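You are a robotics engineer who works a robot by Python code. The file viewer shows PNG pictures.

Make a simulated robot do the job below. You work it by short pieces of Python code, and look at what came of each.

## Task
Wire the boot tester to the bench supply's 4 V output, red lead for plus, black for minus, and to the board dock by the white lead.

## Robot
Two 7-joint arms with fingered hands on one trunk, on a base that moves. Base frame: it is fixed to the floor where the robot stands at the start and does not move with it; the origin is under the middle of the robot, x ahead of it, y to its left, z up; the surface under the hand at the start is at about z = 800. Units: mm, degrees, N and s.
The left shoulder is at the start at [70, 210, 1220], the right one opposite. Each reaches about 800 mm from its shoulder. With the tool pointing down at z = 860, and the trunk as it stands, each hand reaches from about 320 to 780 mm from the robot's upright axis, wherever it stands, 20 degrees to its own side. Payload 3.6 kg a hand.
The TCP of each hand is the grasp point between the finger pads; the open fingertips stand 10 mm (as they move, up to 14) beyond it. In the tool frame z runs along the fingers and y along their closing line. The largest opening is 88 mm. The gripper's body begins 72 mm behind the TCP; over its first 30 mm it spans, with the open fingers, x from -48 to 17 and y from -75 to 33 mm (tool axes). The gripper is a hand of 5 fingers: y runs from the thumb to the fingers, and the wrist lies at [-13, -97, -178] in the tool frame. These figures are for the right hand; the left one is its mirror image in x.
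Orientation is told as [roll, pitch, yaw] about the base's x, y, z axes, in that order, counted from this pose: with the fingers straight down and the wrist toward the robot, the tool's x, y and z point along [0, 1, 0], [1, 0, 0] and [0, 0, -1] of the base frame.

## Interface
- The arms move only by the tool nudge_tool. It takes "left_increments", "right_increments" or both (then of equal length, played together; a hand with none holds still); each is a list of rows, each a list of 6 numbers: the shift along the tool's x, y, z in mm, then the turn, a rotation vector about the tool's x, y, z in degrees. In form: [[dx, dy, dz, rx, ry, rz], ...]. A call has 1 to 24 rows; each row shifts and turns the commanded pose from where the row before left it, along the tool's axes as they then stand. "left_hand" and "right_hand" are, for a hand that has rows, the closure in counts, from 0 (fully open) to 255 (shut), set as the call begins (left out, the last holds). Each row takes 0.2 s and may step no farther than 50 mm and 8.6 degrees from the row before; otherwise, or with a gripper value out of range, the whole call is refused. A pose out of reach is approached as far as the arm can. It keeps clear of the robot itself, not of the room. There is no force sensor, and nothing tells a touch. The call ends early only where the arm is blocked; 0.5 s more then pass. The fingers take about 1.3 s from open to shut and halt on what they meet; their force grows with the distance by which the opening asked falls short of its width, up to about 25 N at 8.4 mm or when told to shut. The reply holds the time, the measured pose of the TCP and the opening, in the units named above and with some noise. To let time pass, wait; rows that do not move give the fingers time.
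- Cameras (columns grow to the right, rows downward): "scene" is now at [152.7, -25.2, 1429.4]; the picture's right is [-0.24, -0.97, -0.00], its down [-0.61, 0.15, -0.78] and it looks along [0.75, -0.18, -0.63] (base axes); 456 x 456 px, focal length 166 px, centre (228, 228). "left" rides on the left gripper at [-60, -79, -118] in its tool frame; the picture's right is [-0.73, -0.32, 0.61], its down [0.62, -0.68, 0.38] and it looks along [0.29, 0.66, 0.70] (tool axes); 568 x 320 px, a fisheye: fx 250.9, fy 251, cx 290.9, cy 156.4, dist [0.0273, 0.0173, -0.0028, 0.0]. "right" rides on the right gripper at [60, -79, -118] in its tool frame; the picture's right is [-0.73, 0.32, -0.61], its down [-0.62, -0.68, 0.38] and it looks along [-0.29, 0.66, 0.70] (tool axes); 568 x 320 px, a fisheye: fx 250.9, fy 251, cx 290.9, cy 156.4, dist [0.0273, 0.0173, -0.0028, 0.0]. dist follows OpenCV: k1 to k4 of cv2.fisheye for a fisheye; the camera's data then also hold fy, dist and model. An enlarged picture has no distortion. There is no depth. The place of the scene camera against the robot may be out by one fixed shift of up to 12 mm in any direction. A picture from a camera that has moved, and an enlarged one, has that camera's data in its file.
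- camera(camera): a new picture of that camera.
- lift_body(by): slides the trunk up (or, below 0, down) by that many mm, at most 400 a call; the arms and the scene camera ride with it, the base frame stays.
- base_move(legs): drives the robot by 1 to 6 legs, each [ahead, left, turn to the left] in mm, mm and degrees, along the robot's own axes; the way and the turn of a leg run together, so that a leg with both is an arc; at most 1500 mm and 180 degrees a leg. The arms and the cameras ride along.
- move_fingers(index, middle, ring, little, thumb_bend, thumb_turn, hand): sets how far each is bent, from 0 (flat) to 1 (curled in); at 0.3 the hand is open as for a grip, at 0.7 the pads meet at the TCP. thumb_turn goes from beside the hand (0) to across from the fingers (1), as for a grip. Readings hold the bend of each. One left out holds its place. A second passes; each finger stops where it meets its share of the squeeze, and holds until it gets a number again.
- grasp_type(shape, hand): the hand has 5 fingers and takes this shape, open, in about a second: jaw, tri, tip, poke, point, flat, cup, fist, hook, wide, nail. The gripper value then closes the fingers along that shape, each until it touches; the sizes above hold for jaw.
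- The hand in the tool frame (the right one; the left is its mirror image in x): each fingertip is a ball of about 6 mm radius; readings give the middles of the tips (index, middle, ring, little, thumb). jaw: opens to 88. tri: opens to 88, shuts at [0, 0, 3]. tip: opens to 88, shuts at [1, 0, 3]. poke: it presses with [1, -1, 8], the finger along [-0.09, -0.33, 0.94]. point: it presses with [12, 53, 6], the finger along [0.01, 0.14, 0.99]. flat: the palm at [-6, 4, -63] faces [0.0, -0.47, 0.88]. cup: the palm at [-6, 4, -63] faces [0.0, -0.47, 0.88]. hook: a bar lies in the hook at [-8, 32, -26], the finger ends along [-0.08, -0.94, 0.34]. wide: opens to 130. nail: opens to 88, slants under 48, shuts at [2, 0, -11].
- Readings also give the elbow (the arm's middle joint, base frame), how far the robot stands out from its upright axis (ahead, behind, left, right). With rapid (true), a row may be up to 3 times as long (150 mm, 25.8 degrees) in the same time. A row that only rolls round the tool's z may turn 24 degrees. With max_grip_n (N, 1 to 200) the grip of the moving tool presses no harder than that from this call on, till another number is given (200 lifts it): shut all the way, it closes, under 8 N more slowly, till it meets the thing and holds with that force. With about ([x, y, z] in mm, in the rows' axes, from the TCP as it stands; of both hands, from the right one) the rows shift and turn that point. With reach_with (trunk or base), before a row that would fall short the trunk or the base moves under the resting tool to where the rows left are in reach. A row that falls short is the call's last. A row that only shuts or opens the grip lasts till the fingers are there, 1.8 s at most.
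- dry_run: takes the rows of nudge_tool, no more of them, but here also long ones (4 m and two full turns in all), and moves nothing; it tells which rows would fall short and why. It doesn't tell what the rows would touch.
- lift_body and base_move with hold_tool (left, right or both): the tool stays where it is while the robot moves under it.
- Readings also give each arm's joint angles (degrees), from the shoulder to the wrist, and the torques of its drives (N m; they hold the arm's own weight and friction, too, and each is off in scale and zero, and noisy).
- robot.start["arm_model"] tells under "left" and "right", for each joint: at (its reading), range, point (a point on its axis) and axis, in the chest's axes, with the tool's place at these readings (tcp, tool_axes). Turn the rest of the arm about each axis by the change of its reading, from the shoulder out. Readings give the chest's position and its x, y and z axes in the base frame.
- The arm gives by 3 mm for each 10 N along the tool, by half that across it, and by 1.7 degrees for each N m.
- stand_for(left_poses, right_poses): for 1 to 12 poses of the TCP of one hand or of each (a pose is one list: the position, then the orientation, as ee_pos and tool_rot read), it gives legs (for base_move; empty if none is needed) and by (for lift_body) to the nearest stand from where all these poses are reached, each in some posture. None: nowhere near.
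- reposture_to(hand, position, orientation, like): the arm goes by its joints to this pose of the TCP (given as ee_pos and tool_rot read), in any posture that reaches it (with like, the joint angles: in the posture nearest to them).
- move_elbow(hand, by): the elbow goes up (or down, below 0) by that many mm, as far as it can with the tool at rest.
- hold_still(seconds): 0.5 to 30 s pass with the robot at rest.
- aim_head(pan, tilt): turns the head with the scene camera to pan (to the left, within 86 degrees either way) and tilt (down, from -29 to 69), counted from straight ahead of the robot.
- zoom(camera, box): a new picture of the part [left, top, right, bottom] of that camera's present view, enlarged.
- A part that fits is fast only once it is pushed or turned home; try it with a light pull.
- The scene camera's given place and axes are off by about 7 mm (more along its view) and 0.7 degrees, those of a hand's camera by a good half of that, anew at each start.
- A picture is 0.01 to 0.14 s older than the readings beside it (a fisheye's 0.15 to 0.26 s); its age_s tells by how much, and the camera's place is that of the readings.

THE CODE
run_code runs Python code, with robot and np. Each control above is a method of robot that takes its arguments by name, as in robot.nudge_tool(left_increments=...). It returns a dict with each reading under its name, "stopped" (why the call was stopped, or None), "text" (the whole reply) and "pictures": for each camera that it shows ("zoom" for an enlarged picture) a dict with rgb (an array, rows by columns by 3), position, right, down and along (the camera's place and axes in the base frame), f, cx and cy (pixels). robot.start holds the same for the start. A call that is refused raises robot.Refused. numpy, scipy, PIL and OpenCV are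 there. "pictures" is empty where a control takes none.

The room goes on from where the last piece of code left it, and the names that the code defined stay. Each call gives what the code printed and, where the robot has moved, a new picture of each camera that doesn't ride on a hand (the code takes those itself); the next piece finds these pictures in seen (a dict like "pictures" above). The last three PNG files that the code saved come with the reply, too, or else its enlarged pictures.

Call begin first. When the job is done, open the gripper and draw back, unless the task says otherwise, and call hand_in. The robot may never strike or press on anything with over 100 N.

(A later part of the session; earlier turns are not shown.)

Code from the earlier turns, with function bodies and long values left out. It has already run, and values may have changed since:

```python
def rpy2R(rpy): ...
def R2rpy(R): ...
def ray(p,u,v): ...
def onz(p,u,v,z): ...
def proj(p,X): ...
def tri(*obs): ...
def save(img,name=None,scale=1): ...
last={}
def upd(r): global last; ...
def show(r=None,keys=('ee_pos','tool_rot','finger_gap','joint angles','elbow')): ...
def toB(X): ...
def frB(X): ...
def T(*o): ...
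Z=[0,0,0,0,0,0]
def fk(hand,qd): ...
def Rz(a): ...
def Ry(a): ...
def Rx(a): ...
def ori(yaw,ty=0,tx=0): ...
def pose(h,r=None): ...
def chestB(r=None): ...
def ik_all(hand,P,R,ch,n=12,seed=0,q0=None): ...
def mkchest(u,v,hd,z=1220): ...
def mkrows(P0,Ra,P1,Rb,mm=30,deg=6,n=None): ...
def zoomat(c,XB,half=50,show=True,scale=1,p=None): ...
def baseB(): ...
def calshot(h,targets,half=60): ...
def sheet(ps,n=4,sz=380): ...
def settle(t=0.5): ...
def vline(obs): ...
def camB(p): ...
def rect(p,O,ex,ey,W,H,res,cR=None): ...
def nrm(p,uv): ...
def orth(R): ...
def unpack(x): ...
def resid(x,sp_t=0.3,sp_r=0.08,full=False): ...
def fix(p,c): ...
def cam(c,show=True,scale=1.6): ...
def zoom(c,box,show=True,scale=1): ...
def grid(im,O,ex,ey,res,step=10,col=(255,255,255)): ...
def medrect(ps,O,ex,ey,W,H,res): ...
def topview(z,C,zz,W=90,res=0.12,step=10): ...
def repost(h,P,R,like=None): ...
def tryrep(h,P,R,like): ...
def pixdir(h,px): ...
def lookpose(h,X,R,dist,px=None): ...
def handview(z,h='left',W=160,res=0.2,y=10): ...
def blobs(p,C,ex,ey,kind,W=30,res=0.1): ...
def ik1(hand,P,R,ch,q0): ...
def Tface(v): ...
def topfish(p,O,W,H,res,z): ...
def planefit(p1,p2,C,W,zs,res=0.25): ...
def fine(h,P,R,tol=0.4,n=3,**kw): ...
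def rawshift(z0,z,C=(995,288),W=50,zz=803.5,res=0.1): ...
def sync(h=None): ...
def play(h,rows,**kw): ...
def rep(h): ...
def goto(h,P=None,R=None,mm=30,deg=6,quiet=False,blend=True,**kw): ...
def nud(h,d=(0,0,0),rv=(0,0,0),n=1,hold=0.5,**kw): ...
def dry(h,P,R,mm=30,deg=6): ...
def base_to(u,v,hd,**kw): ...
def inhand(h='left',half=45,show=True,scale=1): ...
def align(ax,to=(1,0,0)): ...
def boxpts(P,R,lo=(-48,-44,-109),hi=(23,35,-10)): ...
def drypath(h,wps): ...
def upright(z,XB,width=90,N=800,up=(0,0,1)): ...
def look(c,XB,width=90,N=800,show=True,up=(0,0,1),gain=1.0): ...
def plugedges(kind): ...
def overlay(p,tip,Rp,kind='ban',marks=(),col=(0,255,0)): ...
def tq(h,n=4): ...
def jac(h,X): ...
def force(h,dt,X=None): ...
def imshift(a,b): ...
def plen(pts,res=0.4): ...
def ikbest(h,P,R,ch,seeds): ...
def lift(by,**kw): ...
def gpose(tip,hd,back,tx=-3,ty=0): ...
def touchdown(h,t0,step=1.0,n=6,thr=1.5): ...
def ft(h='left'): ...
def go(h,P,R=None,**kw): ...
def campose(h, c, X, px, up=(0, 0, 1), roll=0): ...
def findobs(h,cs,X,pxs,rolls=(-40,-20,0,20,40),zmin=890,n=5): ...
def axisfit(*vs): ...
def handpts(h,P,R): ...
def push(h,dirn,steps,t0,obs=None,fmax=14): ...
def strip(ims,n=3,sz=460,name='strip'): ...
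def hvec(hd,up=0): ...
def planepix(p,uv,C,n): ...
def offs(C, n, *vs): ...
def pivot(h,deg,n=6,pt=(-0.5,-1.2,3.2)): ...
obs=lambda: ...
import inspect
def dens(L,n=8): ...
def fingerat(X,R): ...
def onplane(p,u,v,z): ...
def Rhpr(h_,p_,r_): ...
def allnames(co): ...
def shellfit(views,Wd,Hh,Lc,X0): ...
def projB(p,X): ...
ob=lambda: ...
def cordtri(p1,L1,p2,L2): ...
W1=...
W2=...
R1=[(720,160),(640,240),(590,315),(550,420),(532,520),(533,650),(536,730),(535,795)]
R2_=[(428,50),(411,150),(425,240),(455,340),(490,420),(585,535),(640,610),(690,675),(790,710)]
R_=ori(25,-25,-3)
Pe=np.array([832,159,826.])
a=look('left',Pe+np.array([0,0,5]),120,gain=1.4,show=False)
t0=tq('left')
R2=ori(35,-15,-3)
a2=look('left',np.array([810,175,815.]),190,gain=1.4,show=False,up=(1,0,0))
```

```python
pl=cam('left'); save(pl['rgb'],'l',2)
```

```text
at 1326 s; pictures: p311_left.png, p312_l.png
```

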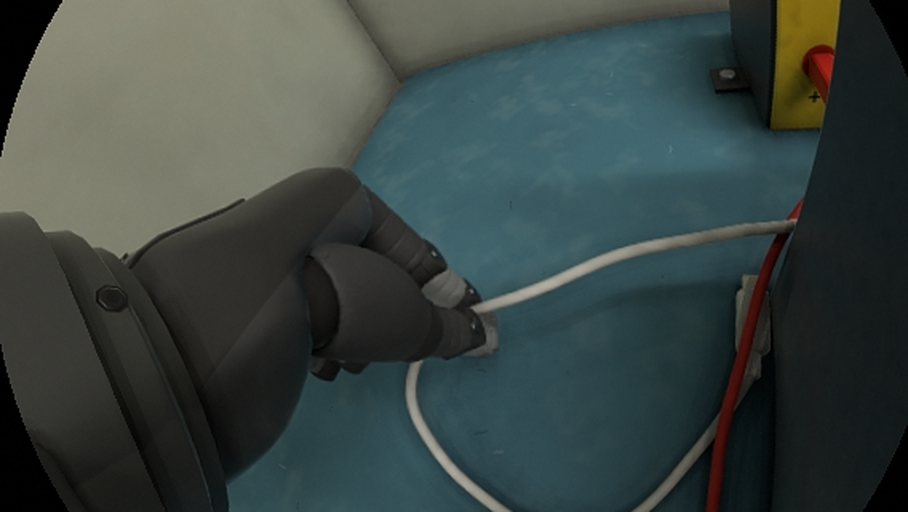

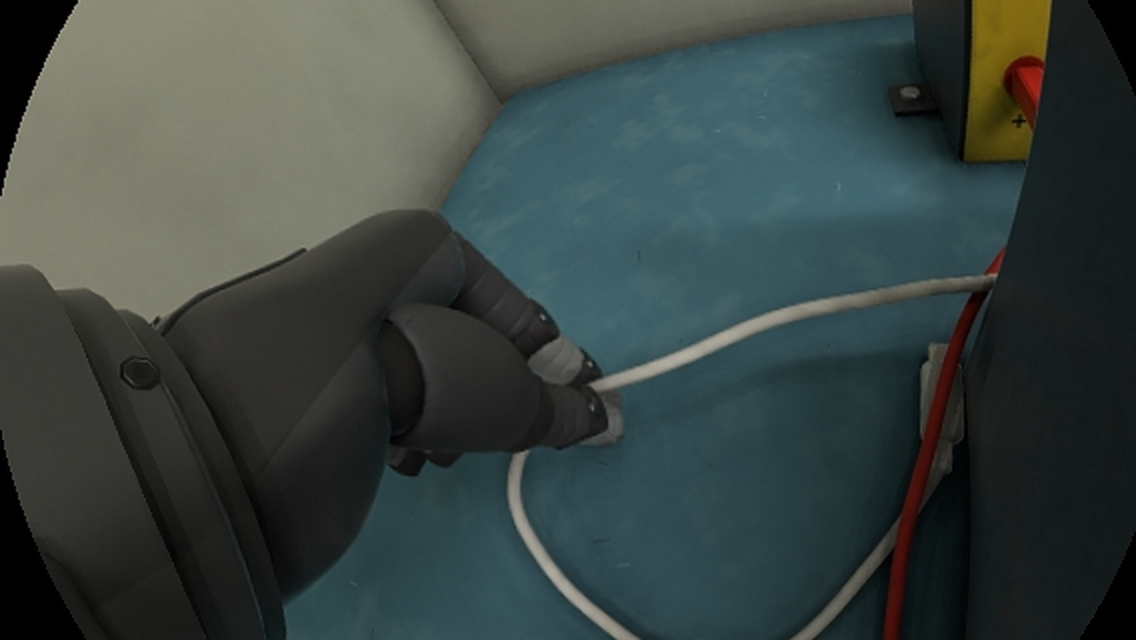

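```python
R2=ori(40,-8,-3)
for Pq in [(808,245,826),(800,268,826)]:
    go('left',np.array(Pq,float),R2,mm=4,deg=2)
    settle(0.5); print(force('left',tq('left')-t0))
pl=cam('left'); save(pl['rgb'],'l',2)
z=zoomat('scene',np.array([790,190,820.]),30)
```

```text
left cmd [808. 245. 826.] read-cmd [ 0.22  1.03 -0.8 ] rot [ 0.09 -0.09 -0.02] q [ 53.  74. -87.  79.  35. -31.  88.] elb [ 458.  202. 1164.] gap 0.2
[-0.6   0.87  0.79]
left cmd [800. 268. 826.] read-cmd [ 0.69 -1.84  1.2 ] rot [ 0.02 -0.16 -0.02] q [ 52.  75. -88.  76.  39. -27.  84.] elb [ 453.  201. 1164.] gap 0.2
[-0.27  1.26  0.1 ]
at 1334 s; pictures: scene, p313_left.png, p314_l.png, p315_zscene.png
```

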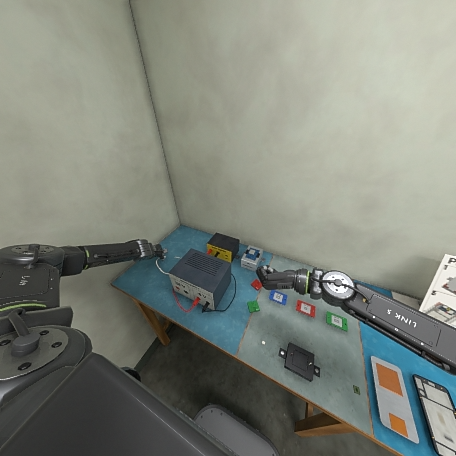

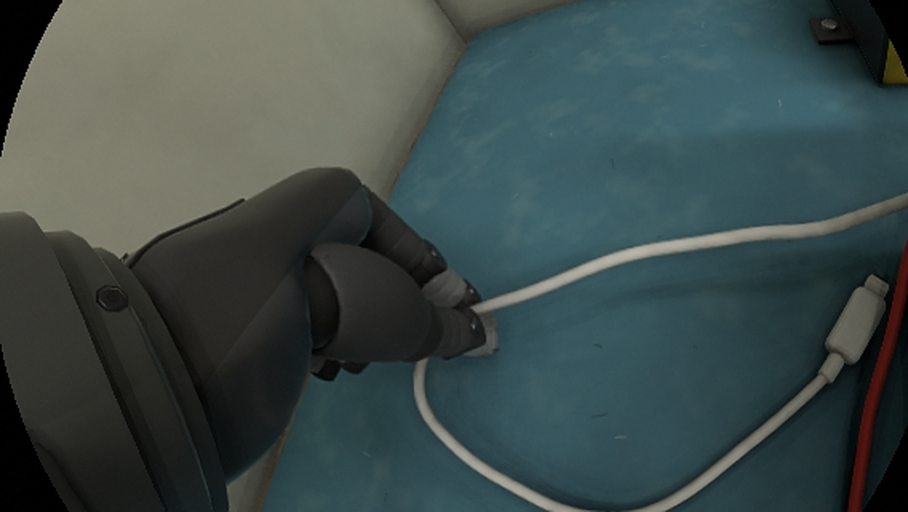

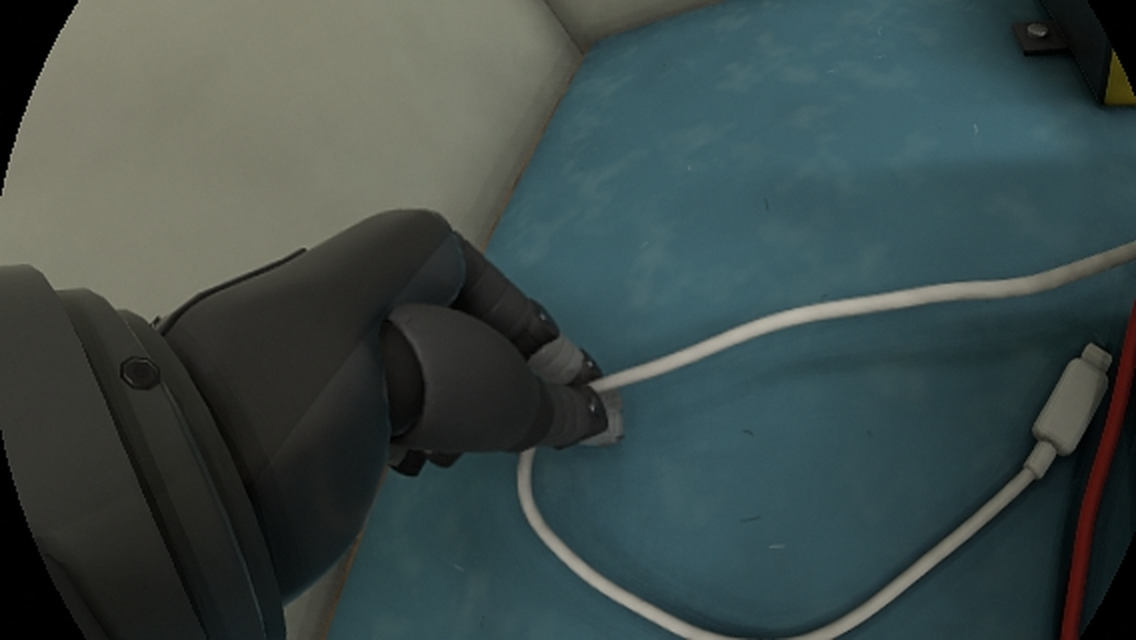

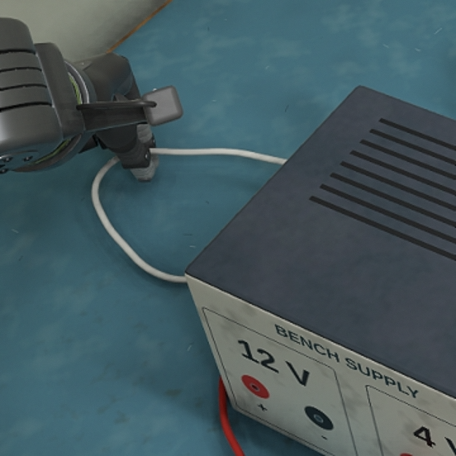

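```python
b=look('right',np.array([890,20,842.]),170,gain=1.2)
def fishplane(p,u,v,z):
    return onz(p,u,v,z) if False else None
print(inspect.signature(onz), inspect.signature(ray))
for px,zz in [((1100,350),805),((1037,472),805),((900,585),805),((780,640),806),((640,610),812),((545,540),820),((525,460),828),((610,383),835),((800,315),835),((1000,287),836),((1130,252),838)]:
    print(px,np.round(onz(pl,px[0]/2,px[1]/2,zz)))
```

```text
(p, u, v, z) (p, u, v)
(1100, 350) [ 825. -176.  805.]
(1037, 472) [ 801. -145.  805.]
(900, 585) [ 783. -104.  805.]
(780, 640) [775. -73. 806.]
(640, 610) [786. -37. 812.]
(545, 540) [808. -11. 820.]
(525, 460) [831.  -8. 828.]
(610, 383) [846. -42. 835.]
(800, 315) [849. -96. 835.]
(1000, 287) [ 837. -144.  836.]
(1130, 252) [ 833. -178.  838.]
at 1334 s; pictures: p316_uright.png
```

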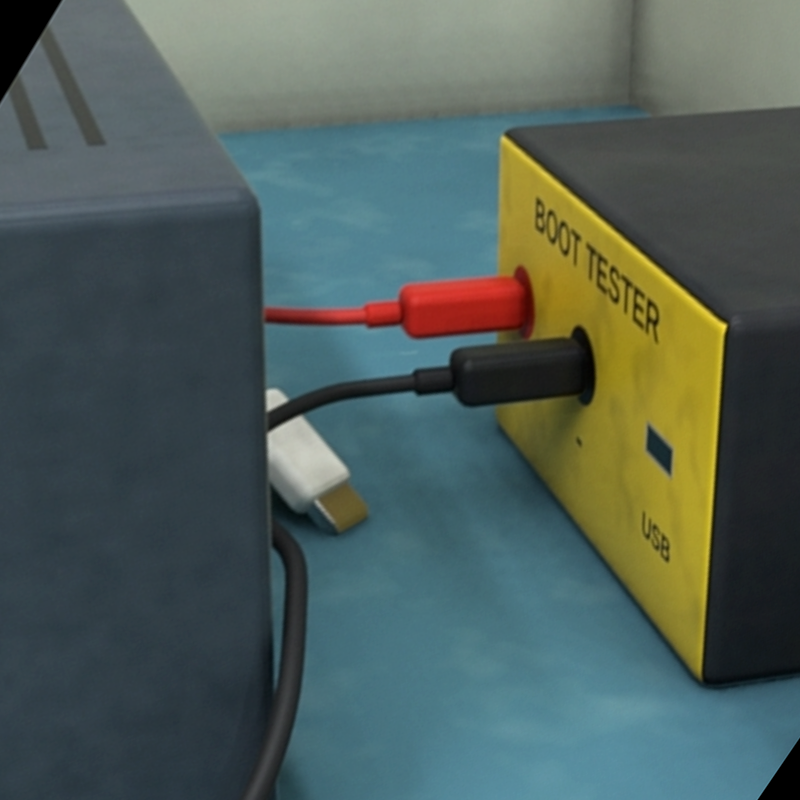

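```python
Xs=np.array([870,55,825.])
for cp,rl in [((885,-260,1110),-90),((890,-300,1050),-95)]:
    Pc,Rc=campose('right',np.array(cp,float),Xs,(200,130),roll=rl)
    print(Pc,dry('right',Pc,Rc))
Pc,Rc=campose('right',np.array([885,-260,1110.]),Xs,(200,130),roll=-90)
go('right',Pc,Rc,mm=25)
settle(0.5)
b=look('right',Xs,150,gain=1.3)
```

```text
[ 884.78 -112.11 1066.47] every row is in reach
[ 882.35 -147.03 1032.49] every row is in reach
right cmd [ 884.78 -112.11 1066.47] read-cmd [1.65 1.33 0.83] rot [-0.11 -0.03  0.11] q [  93.    1. -101.   56.  -38.   48.   35.] elb [ 676. -479. 1242.] gap 0.2
at 1336 s; pictures: scene, p317_uright.png
```

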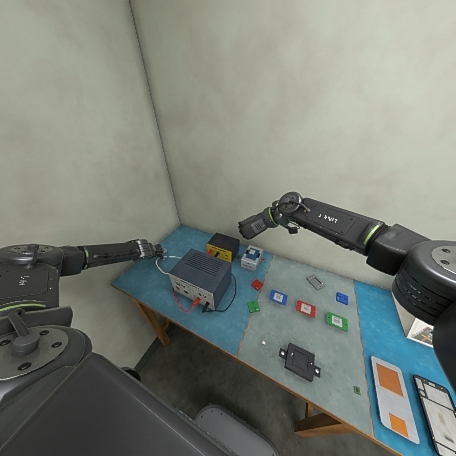

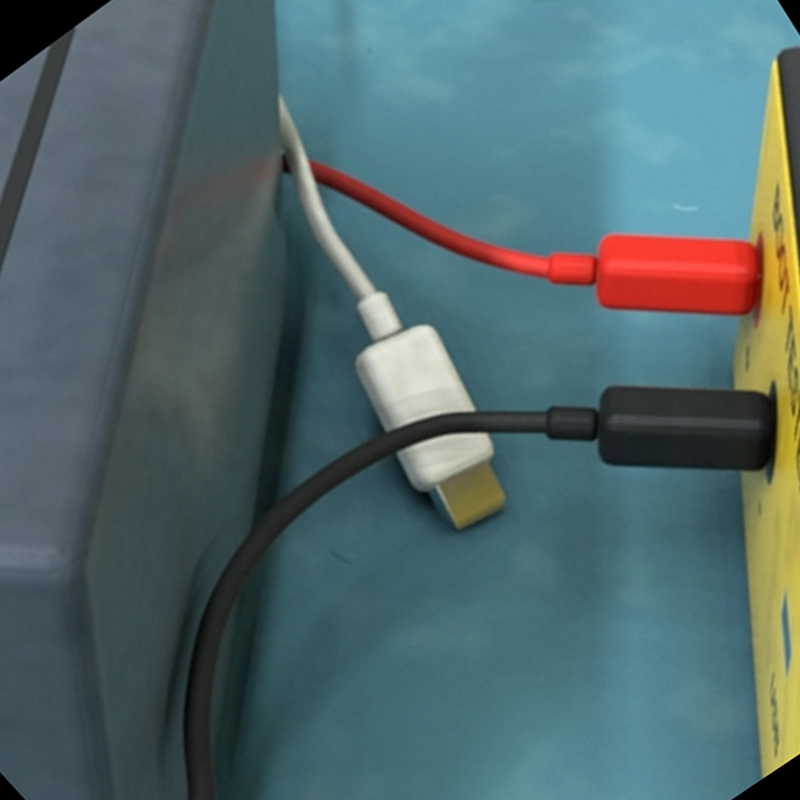

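```python
Pr,Rr=pose('right')
Pc,Rc=campose('right',np.array([885,-400,1060.]),np.array([870,100,900.]),(200,130),roll=-100)
go('right',Pc,Rc,mm=25)
play('left',[Z]*3,left_hand=255,max_grip_n=12)
R2=ori(15,-5,-3)
go('left',np.array([860,235,900.]),R2,mm=8,deg=2)
lift(70,hold_tool='both'); sync('left'); sync('right')
R2=ori(5,-3,-10)
go('left',np.array([882,170,985.]),R2,mm=8,deg=2)
go('left',np.array([882,125,1050.]),R2,mm=8,deg=2)
settle(0.7)
b=look('right',np.array([870,100,920.]),300,gain=1.2)
```

```text
right cmd [ 875.54 -247.64 1081.46] read-cmd [-2.99 -1.36  1.24] rot [-0.02 -0.1   0.16] q [ 75.  31. -82.  80. -31.  48.   6.] elb [ 638. -642. 1162.] gap 0.2
left cmd [860. 235. 900.] read-cmd [ 1.45 -0.57  0.6 ] rot [ 0.01 -0.01  0.04] q [ 69.  72. -92.  71.  79. -27.  24.] elb [ 481.  199. 1187.] gap 0.2
chest [ 304.49 -293.56 1298.9 ] L [861.47 235.83 900.6 ] R [ 874.7  -247.87 1081.3 ]
left cmd [882. 170. 985.] read-cmd [-0.49 -0.34  0.3 ] rot [ 0.12  0.3  -0.1 ] q [ 70.  72. -93.  82.  63. -23.  35.] elb [ 481.  198. 1261.] gap 0.2
left cmd [ 882.  125. 1050.] read-cmd [-0.77 -0.29 -0.9 ] rot [ 0.25 -0.09 -0.09] q [ 75.  75. -88.  95.  57. -36.  43.] elb [ 473.  203. 1274.] gap 0.2
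at 1350 s; pictures: scene, p318_uright.png
```

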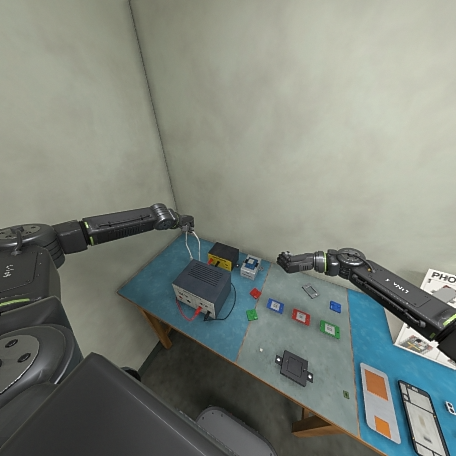

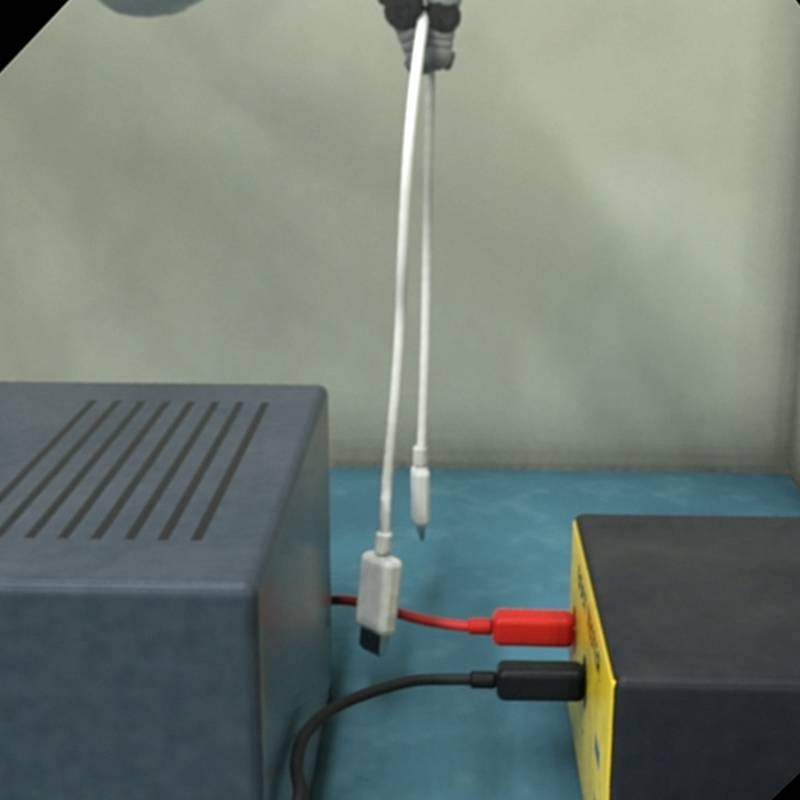

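```python
go('left',np.array([882,125,1090.]),R2,mm=8)
go('left',np.array([912,232,1090.]),R2,mm=6)
go('left',np.array([912,232,1040.]),R2,mm=6)
settle(2.0)
Xs=np.array([912,232,850.])
b=look('right',Xs,200,gain=1.1)
z=look('scene',Xs+np.array([0,0,60]),330,gain=1.2)
```

```text
left cmd [ 882.  125. 1090.] read-cmd [-0.59  0.95 -0.5 ] rot [ 0.15 -0.1  -0.1 ] q [ 78.  76. -86.  96.  61. -41.  39.] elb [ 468.  205. 1286.] gap 0.2
left cmd [ 912.  232. 1090.] read-cmd [ 0.26 -1.53  0.1 ] rot [ 0.05 -0.01 -0.22] q [ 76.  71. -82.  69.  88. -37.   3.] elb [ 491.  195. 1281.] gap 0.2
left cmd [ 912.  232. 1040.] read-cmd [-0.04 -1.31  0.9 ] rot [ 0.06 -0.11 -0.12] q [ 70.  69. -82.  66.  90. -30.   1.] elb [ 499.  191. 1262.] gap 0.2
at 1362 s; pictures: scene, p319_uright.png, p320_uscene.png
```

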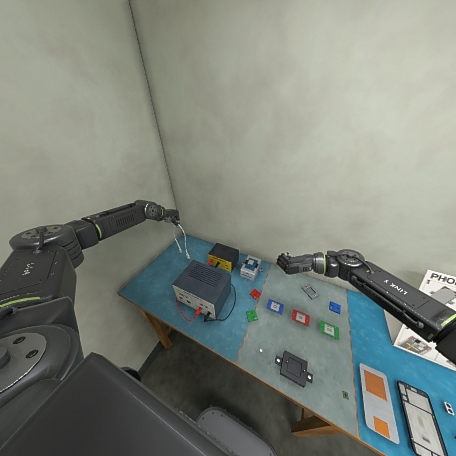

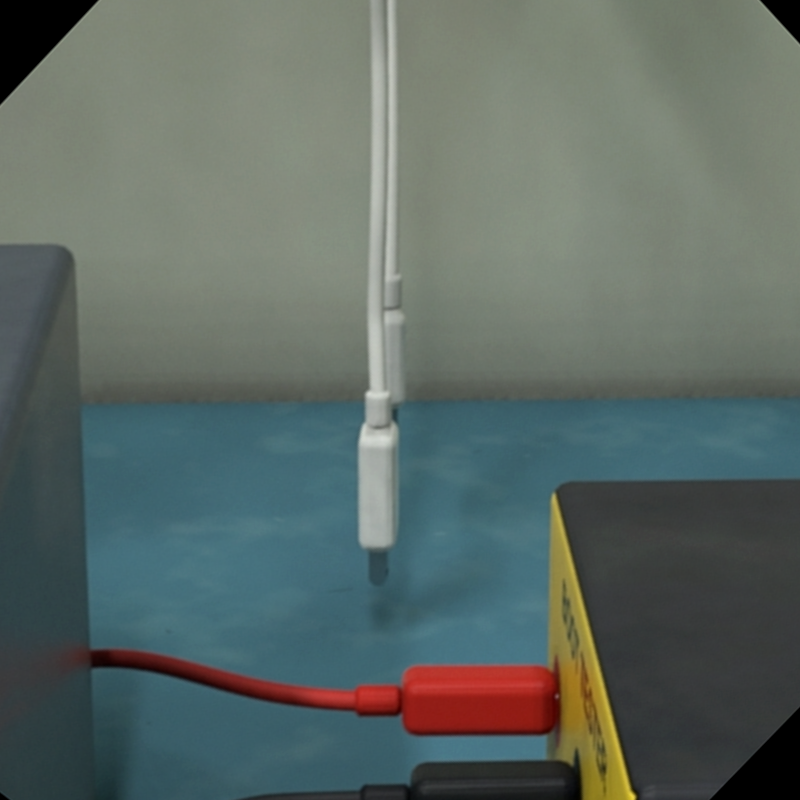

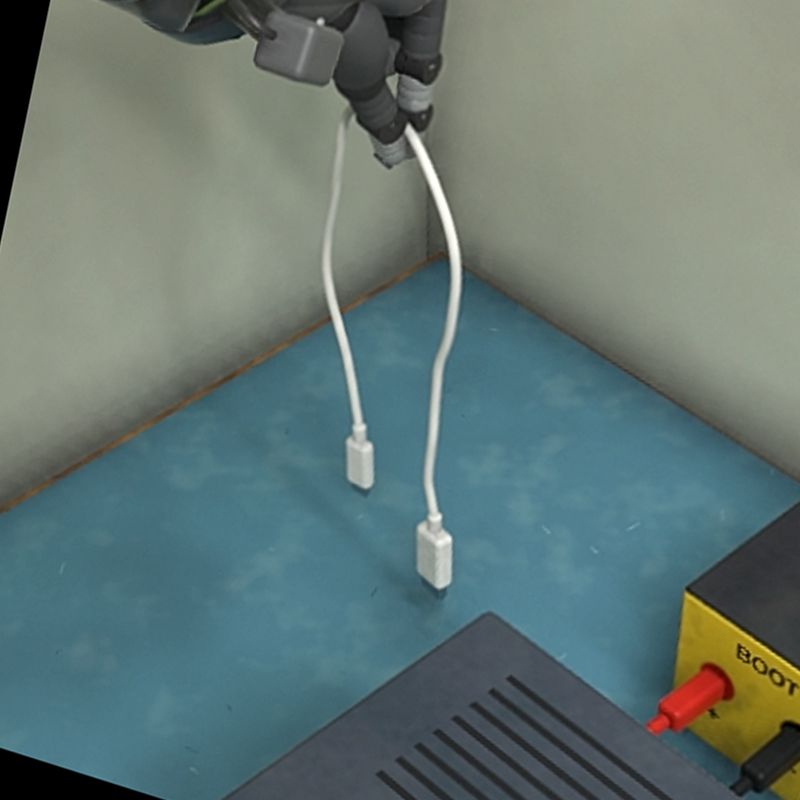

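```python
print(T((b,378,585),(z,440,597)), T((b,395,422),(z,362,494)))
w=[(np.array([912,232,1030.]),R2),(np.array([890,235,1000.]),R2),(np.array([840,238,960.]),R2),(np.array([780,240,910.]),R2),(np.array([720,242,860.]),R2),(np.array([700,242,822.]),R2)]
print(drypath('left',w))
```

```text
(array([906.98, 203.05, 813.76]), [2.3, 2.3]) (array([912.45, 257.1 , 836.35]), [0.8, 0.8])
('every row is in reach', 10)
at 1362 s; pictures: scene
```

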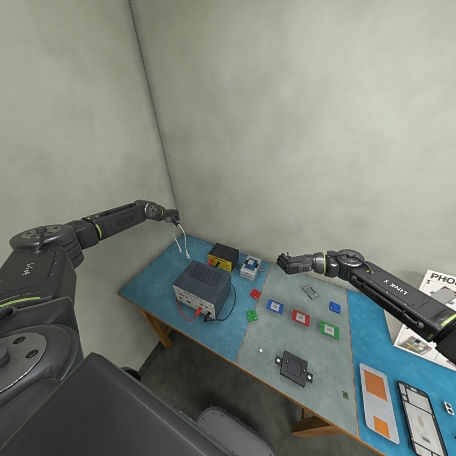

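```python
for Pq in [(910,233,1028),(898,243,1002),(850,245,985),(790,246,950),(745,246,900),(718,246,850),(712,246,818)]:
    go('left',np.array(Pq,float),R2,mm=8,quiet=True)
settle(0.7)
z=look('scene',np.array([830,230,815.]),260,gain=1.2)
pl=cam('left'); save(pl['rgb'],'l',2)
```

```text
at 1375 s; pictures: scene, p321_uscene.png, p322_left.png, p323_l.png
```

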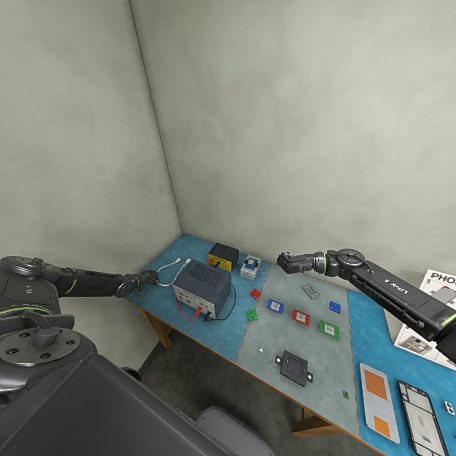

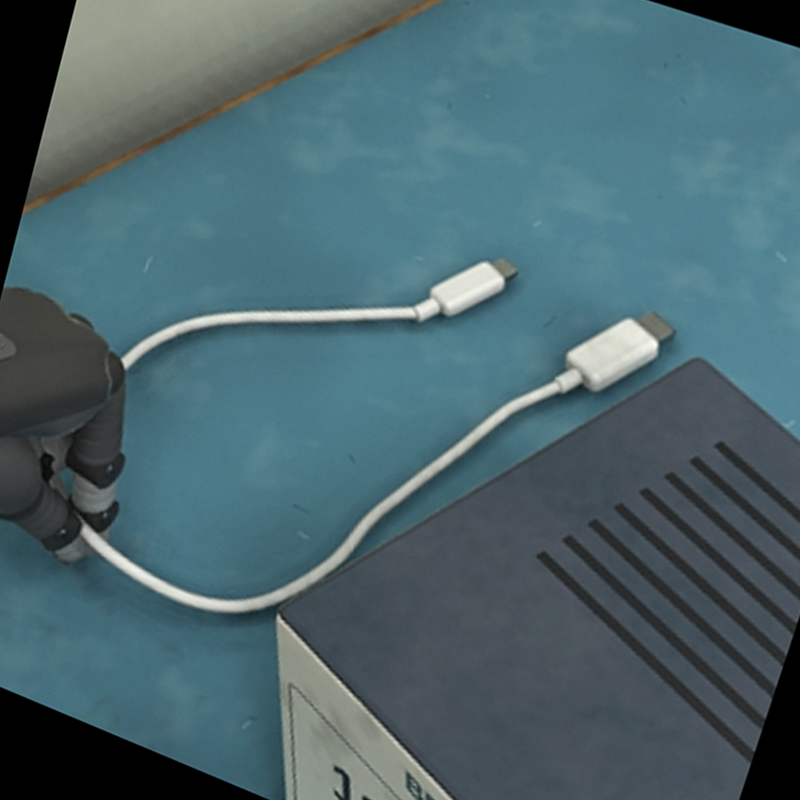

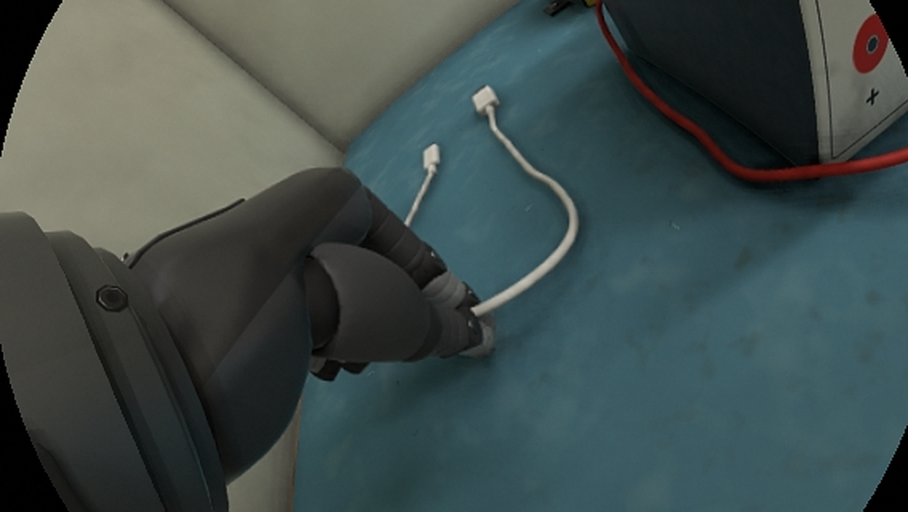

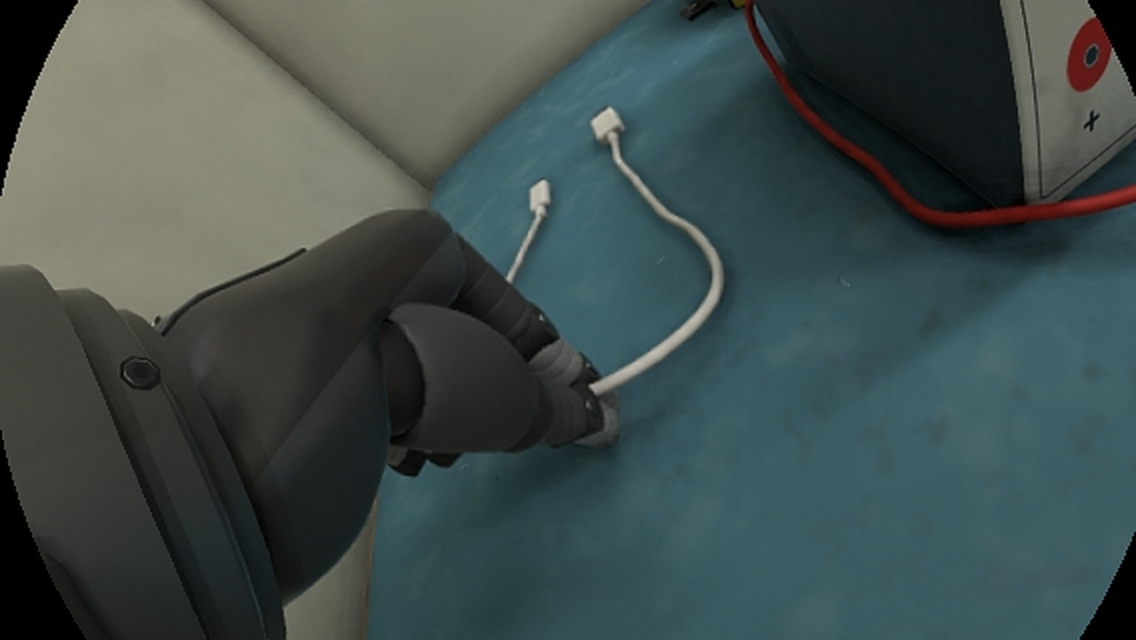

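```python
play('left',[Z]*5,left_hand=170)
settle(0.6)
go('left',np.array([712,250,890.]),R2,mm=10)
lift(-70,hold_tool='both'); sync('left'); sync('right')
base_to(312,-300,0,hold_tool='left'); sync('left'); sync('right')
go('left',np.array([800,240,930.]),ori(50,-5,-5),mm=20)
go('left',np.array([885,215,885.]),ori(85,-5,-2.5),mm=15)
settle(0.6); print(ft())
a=look('left',np.array([890,230,806.]),130,gain=1.1,up=(1,0,0))
```

```text
left cmd [712. 250. 890.] read-cmd [-0.53  0.1  -1.4 ] rot [ 0.05 -0.01  0.38] q [ 42.  87. -92.  86.  93.   7.   3.] elb [ 397.  222. 1269.] gap 28.4
chest [ 302.93 -294.25 1234.7 ] L [712.59 249.67 889.2 ] R [ 873.74 -247.59 1080.5 ]
base (array([ 313.  , -300.62]), 0.3000000000000007) L [712.3  249.02 888.3 ] R [ 885.37 -250.71 1081.3 ] [607.0, 267.0, 608.0, 413.0]
SKIP [800. 240. 930.] left hand would fall short: row 7, 8 (row 7: joint 2, 5 at its end (1 is at the shoulder); short by 6.0 mm and 3.0 degrees; another posture of the arm reaches the last pose; with reach_with the robot looks for a place from which the rows are in reach)
SKIP [885. 215. 885.] left hand would fall short: row 7, 8, 9, 10, 11, 12, 13, 14 (row 7: joint 2, 5 at its end (1 is at the shoulder); short by 11.0 mm and 5.0 degrees; another posture of the arm reaches the last pose; with reach_with the robot looks for a place from which the rows are in reach)
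([[-0.1, 21.7, 2.4], [7.3, -4.5, -39.5], [0.4, -22.3, 3.1]], 28.4)
at 1384 s; pictures: scene, p324_uleft.png
```

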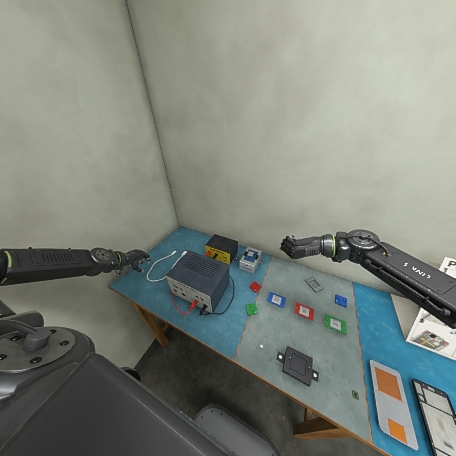

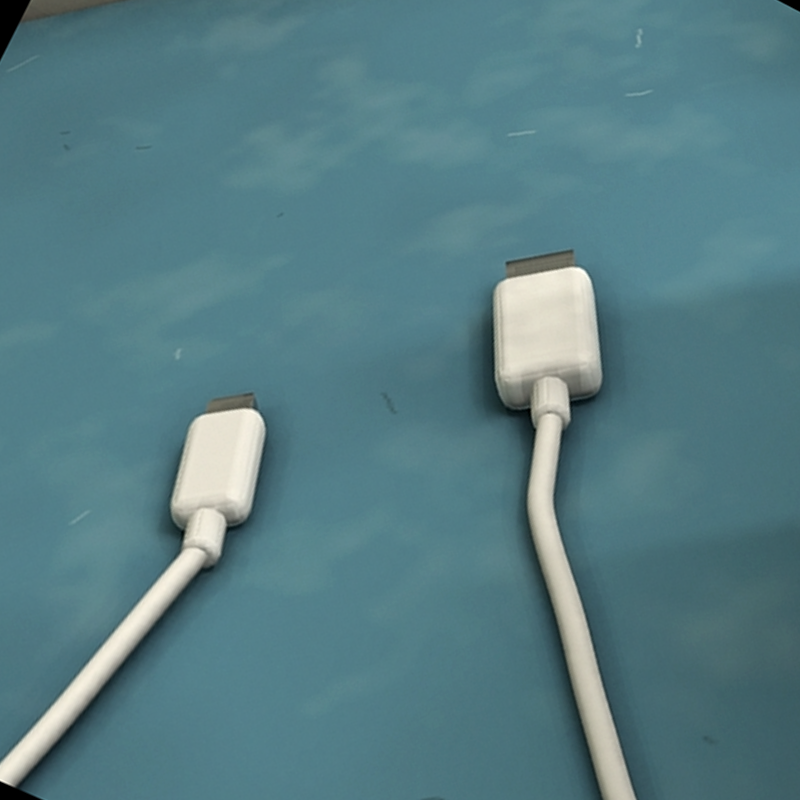

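```python
rep('left')
go('left',np.array([740,235,990.]),R2,mm=20)
ch=chestB()
Pt,Rt=np.array([800,230,985.]),ori(40,-5,-5)
r=ik1('left',Pt,Rt,ch,np.array([90,76,-114,96,43,-50,90.])); print(np.round(r[0]),r[1:])
print(drypath('left',[(Pt,Rt),(np.array([885,215,885.]),ori(85,-5,-2.5))]))
```

```text
left cmd [712.3  249.02 888.3 ] read-cmd [0. 0. 0.] rot [0. 0. 0.] q [ 46.  98. -88.  97. 147.   0. -51.] elb [ 369.  220. 1244.] gap 28.4
left cmd [740. 235. 990.] read-cmd [-0.9   0.02  2.2 ] rot [ 0.13  0.2  -0.  ] q [  6. 113. -47. 105. 152.  -2. -41.] elb [ 387.  201. 1342.] gap 28.4
[ 41.  89. -55. 103.  47. -53.  74.] (np.float64(0.0014959963615059288), 28.16842757038149, array([ 411.2 ,  220.24, 1223.5 ]))
('every row is in reach', 11)
at 1386 s; pictures: scene
```

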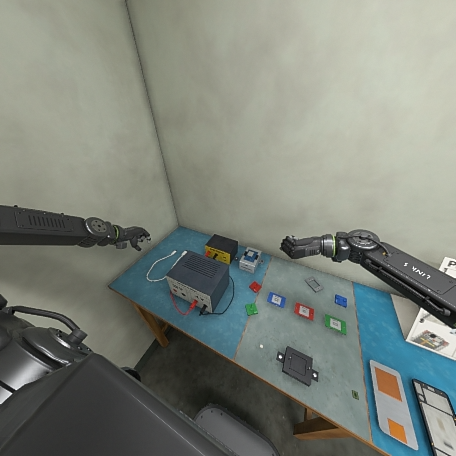

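```python
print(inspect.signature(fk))
q0=np.array(last['left_joint angles'])
sols=ik_all('left',Pt,Rt,ch,n=20)
for s in sols: print(np.round(s[0]),round(s[1],1),np.round(s[2]))
o=fk('left',q0) if len(inspect.signature(fk).parameters)==2 else fk('left',q0,ch)
print(o)
```

```text
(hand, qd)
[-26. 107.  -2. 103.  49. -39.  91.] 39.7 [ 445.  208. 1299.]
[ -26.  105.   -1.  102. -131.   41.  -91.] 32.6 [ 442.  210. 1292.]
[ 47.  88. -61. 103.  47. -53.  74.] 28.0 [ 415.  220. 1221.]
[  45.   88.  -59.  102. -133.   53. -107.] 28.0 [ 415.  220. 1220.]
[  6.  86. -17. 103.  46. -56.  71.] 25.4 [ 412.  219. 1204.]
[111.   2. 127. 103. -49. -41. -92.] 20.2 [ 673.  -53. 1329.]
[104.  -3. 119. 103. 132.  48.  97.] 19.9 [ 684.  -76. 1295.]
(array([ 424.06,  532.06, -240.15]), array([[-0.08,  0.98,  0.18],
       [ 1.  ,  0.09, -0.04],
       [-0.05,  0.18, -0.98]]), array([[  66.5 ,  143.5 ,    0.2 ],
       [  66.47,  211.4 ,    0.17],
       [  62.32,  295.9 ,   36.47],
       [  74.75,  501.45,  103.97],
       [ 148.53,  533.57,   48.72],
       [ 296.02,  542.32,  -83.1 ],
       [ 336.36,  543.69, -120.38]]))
at 1386 s; pictures: none, as the robot has not moved
```

```python
q1=np.array([47,88,-61,103,47,-53,74.])
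for qq in ([47,88,-61,103,47,-53,74.],):
    for t_ in np.linspace(0,1,6):
        Pf,Rf,pts=fk('left',q0+(np.array(qq)-q0)*t_)
        print(round(t_,1),np.round(ch[0]+ch[1]@Pf),np.round(ch[0]+ch[1]@pts[3]),np.round(ch[0]+ch[1]@pts[5]))
Pt2,Rt2=np.array([850,220,960.]),ori(60,-5,-5)
r=ik1('left',Pt2,Rt2,ch,np.array([80,66,-104,80,43,-60,100.])); print(np.round(r[0]),r[1:])
for t_ in np.linspace(0,1,6):
    Pf,Rf,pts=fk('left',q0+(r[0]-q0)*t_)
    print(round(t_,1),np.round(ch[0]+ch[1]@Pf),np.round(ch[0]+ch[1]@pts[3]),np.round(ch[0]+ch[1]@pts[5]))
```

```text
0.0 [737. 235. 993.] [ 389.  204. 1338.] [ 610.  245. 1150.]
0.2 [733. 201. 981.] [ 380.  212. 1311.] [ 618.  240. 1143.]
0.4 [730. 183. 966.] [ 378.  218. 1284.] [ 631.  230. 1138.]
0.6 [737. 183. 956.] [ 385.  221. 1259.] [ 650.  215. 1136.]
0.8 [761. 199. 957.] [ 398.  221. 1237.] [ 673.  197. 1140.]
1.0 [801. 222. 982.] [ 417.  219. 1219.] [ 697.  175. 1150.]
[  83.   73. -101.   92.   43.  -67.   97.] (np.float64(0.005533414519219408), 14.473337286236173, array([ 493.8 ,  200.07, 1215.01]))
0.0 [737. 235. 993.] [ 389.  204. 1338.] [ 610.  245. 1150.]
0.2 [721. 205. 960.] [ 373.  216. 1293.] [ 610.  250. 1123.]
0.4 [716. 179. 924.] [ 381.  221. 1250.] [ 631.  237. 1099.]
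0.6 [732. 170. 899.] [ 409.  220. 1219.] [ 671.  211. 1088.]
0.8 [776. 186. 903.] [ 449.  213. 1206.] [ 719.  175. 1097.]
1.0 [846. 220. 961.] [ 494.  200. 1215.] [ 766.  137. 1128.]
at 1386 s; pictures: none, as the robot has not moved
```

```python
repost('left',Pt,Rt,like=[47,88,-61,103,47,-53,74.]); sync('left'); rep('left')
go('left',np.array([840,220,930.]),ori(60,-5,-5),mm=15)
go('left',np.array([885,215,880.]),ori(85,-5,-2.5),mm=15)
settle(0.6); print(ft())
a=look('left',np.array([890,228,806.]),110,gain=1.1,up=(1,0,0))
```

```text
left [800.49 228.72 986.1 ] [36.0, 88.9, -49.5, 103.2, 46.8, -53.1, 73.5] [ 411.91  220.09 1220.2 ] [607.0, 267.0, 580.0, 413.0]
left cmd [800.49 228.72 986.1 ] read-cmd [0. 0. 0.] rot [0. 0. 0.] q [ 36.  89. -50. 103.  47. -53.  74.] elb [ 412.  220. 1220.] gap 28.4
left cmd [840. 220. 930.] read-cmd [ 0.51  1.91 -0.4 ] rot [-0.32  0.21 -0.24] q [ 39.  70. -49.  92.  32. -71.  88.] elb [ 474.  192. 1146.] gap 28.4
left cmd [885. 215. 880.] read-cmd [-1.29  0.74  0.2 ] rot [-0.09  0.01 -0.12] q [ 54.  51. -62.  65.  30. -81. 104.] elb [ 559.  136. 1116.] gap 28.4
([[-0.1, 21.7, 2.4], [7.3, -4.5, -39.5], [0.4, -22.3, 3.1]], 28.4)
at 1393 s; pictures: scene, p325_uleft.png
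```

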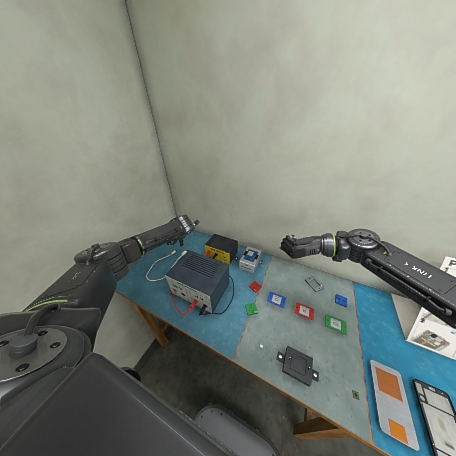

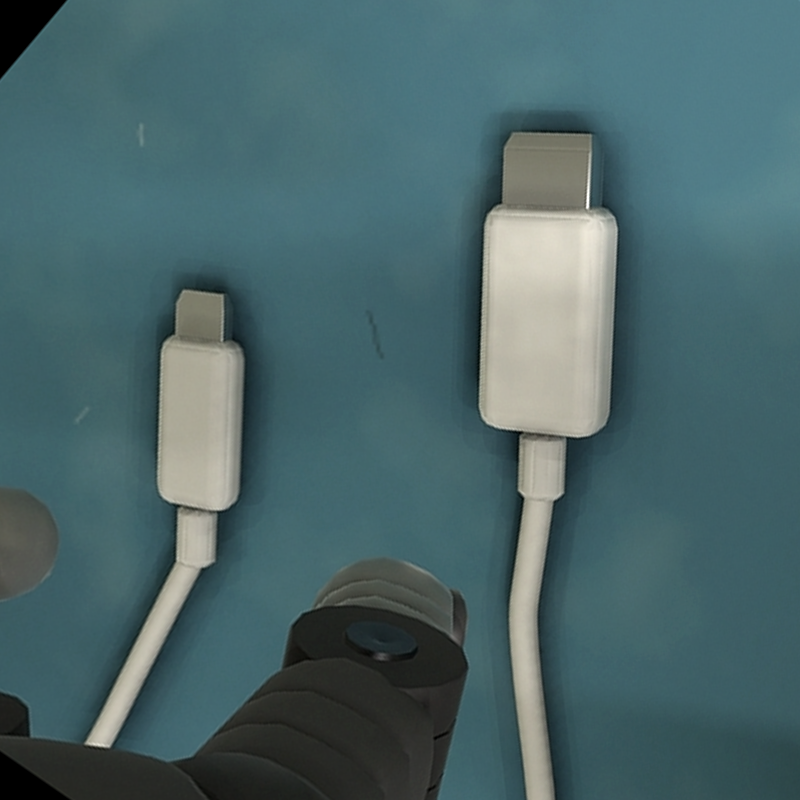

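```python
fl,fr,rl,rr_=[onplane(a,*q,805.8) for q in [(484,222),(618,226),(478,415),(609,420)]]
axv=(fl+fr-rl-rr_); axv/=np.linalg.norm(axv); hd=np.degrees(np.arctan2(axv[1],axv[0])); print(hd)
tipA=onplane(a,553,133,805.8); cen=(fl+fr+rl+rr_)/4; print(tipA,cen,(tipA-cen)@axv)
print('C',onplane(a,202,425,805),onplane(a,205,292,805))
pin=cen-4.0*axv
Rg=ori(hd+90,-6,-2.5); off=Rg@np.array([-0.5,-0.7,3.2])
Pg=np.array([pin[0]-off[0],pin[1]-off[1],812.]); print(Pg)
upd(robot.move_elbow(hand='left',by=45)); rep('left')
play('left',[Z]*2,left_hand=175)
go('left',Pg+np.array([0,0,25]),Rg,mm=10)
go('left',Pg+np.array([0,0,3]),Rg,mm=5)
settle(0.5)
t0=tq('left')
touchdown('left',t0,1.0,7,thr=2.0)
P,R=pose('left'); rep('left')
a=look('left',P+np.array([6,0,-4]),70,gain=1.3)
```

```text
-1.4539369291287427
[926.15 206.14 805.8 ] [901.88 206.73 805.8 ] 24.274147003902012
C [883.63 261.47 805.  ] [903.42 260.47 805.  ]
[897.06 207.42 812.  ]
left cmd [884.48 215.3  880.08] read-cmd [0.45 0.59 1.32] rot [ 0.04 -0.1  -0.08] q [ 69.  54. -90.  65.  44. -75. 112.] elb [ 571.  138. 1158.] gap 28.4
left cmd [897.06 207.42 837.  ] read-cmd [ 1.71  2.   -1.5 ] rot [0.22 0.2  0.3 ] q [ 64.  45. -89.  52.  43. -71. 115.] elb [ 595.  108. 1129.] gap 28.1
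left cmd [897.06 207.42 815.  ] read-cmd [-0.79  0.43 -0.2 ] rot [0.12 0.2  0.4 ] q [ 62.  42. -89.  47.  43. -68. 115.] elb [ 601.   98. 1118.] gap 28.1
cmd z 814.0 read 812.4 F [-0.23 -0.21  0.37] [[0.9, 20.3, 2.3], [7.3, -4.5, -39.5], [0.1, -20.1, 2.9]]
cmd z 813.0 read 812.9 F [0.21 0.04 0.11] [[0.9, 20.3, 2.3], [7.3, -4.5, -39.5], [0.1, -20.1, 2.9]]
cmd z 812.0 read 810.9 F [ 0.25 -0.12  0.05] [[0.9, 20.3, 2.3], [7.3, -4.5, -39.5], [0.1, -20.1, 2.9]]
cmd z 811.0 read 810.3 F [ 0.46  0.38 -2.02] [[0.9, 20.3, 2.3], [7.3, -4.5, -39.5], [0.4, -19.6, 2.2]]
left cmd [897.06 207.42 811.  ] read-cmd [ 0.19 -0.49 -0.7 ] rot [ 0.31 -0.3  -0.02] q [ 62.  42. -89.  46.  42. -67. 115.] elb [ 599.   96. 1114.] gap 30.6
at 1406 s; pictures: scene, p326_uleft.png
```

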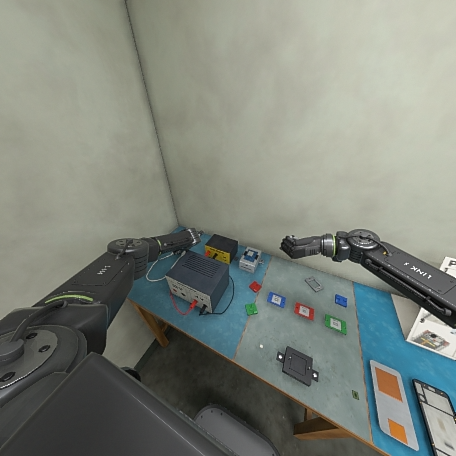

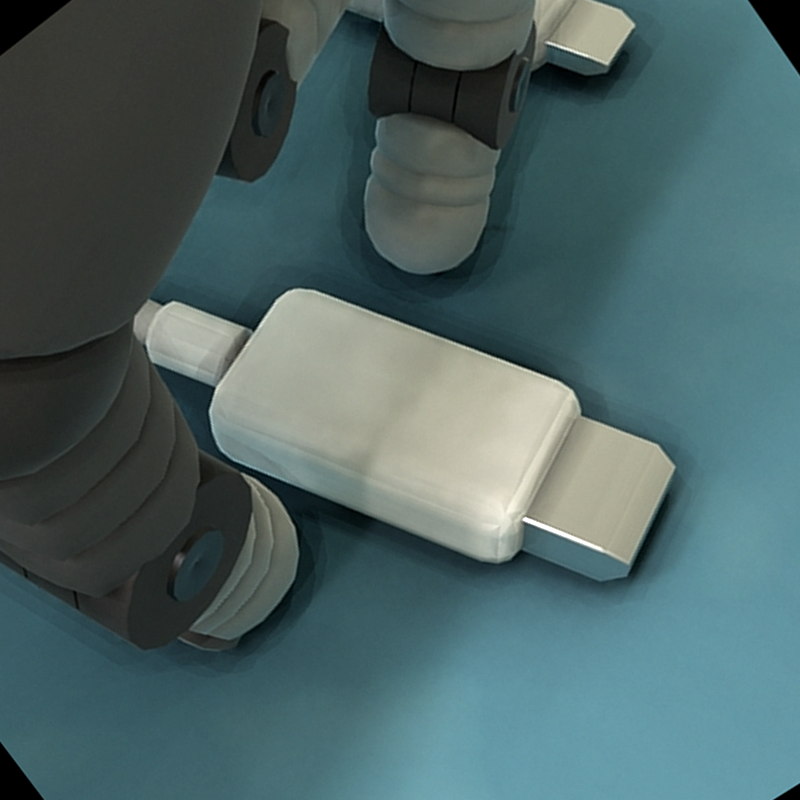

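```python
nud('left',(0,0,-0.6))
play('left',[Z]*6,left_hand=255,max_grip_n=6)
settle(0.5); print(ft())
play('left',[Z]*3,left_hand=255,max_grip_n=16)
settle(0.5); print(ft())
go('left',Pg+np.array([0,0,10]),Rg,mm=3)
R_=ori(89.5,-6,-2.5)
go('left',np.array([900,170,866.]),R_,mm=7)
settle(0.5); print(ft())
P,R=pose('left')
a=look('left',P+np.array([6,0,-4]),80,gain=1.3); b=look('right',P+np.array([0,0,-4]),100,gain=1.2)
```

```text
([[-1.4, 8.9, 3.3], [7.2, -1.8, -49.0], [0.0, -15.2, 3.6]], 9.5)
([[-0.6, 9.6, 4.1], [6.6, -2.2, -49.6], [-0.4, -13.6, 3.0]], 7.4)
left cmd [897.06 207.42 822.  ] read-cmd [-0.96 -0.28 -0.3 ] rot [ 0.21 -0.1  -0.01] q [ 63.  44. -88.  50.  42. -69. 115.] elb [ 595.  102. 1122.] gap 7.2
left cmd [900. 170. 866.] read-cmd [-1.89  0.1   0.1 ] rot [ 0.11 -0.19  0.13] q [ 71.  47. -95.  63.  46. -78. 122.] elb [ 597.  116. 1155.] gap 6.9
([[-0.6, 9.6, 4.1], [6.6, -2.2, -49.6], [-0.2, -13.8, 2.9]], 7.4)
at 1416 s; pictures: scene, p327_uleft.png, p328_uright.png
```

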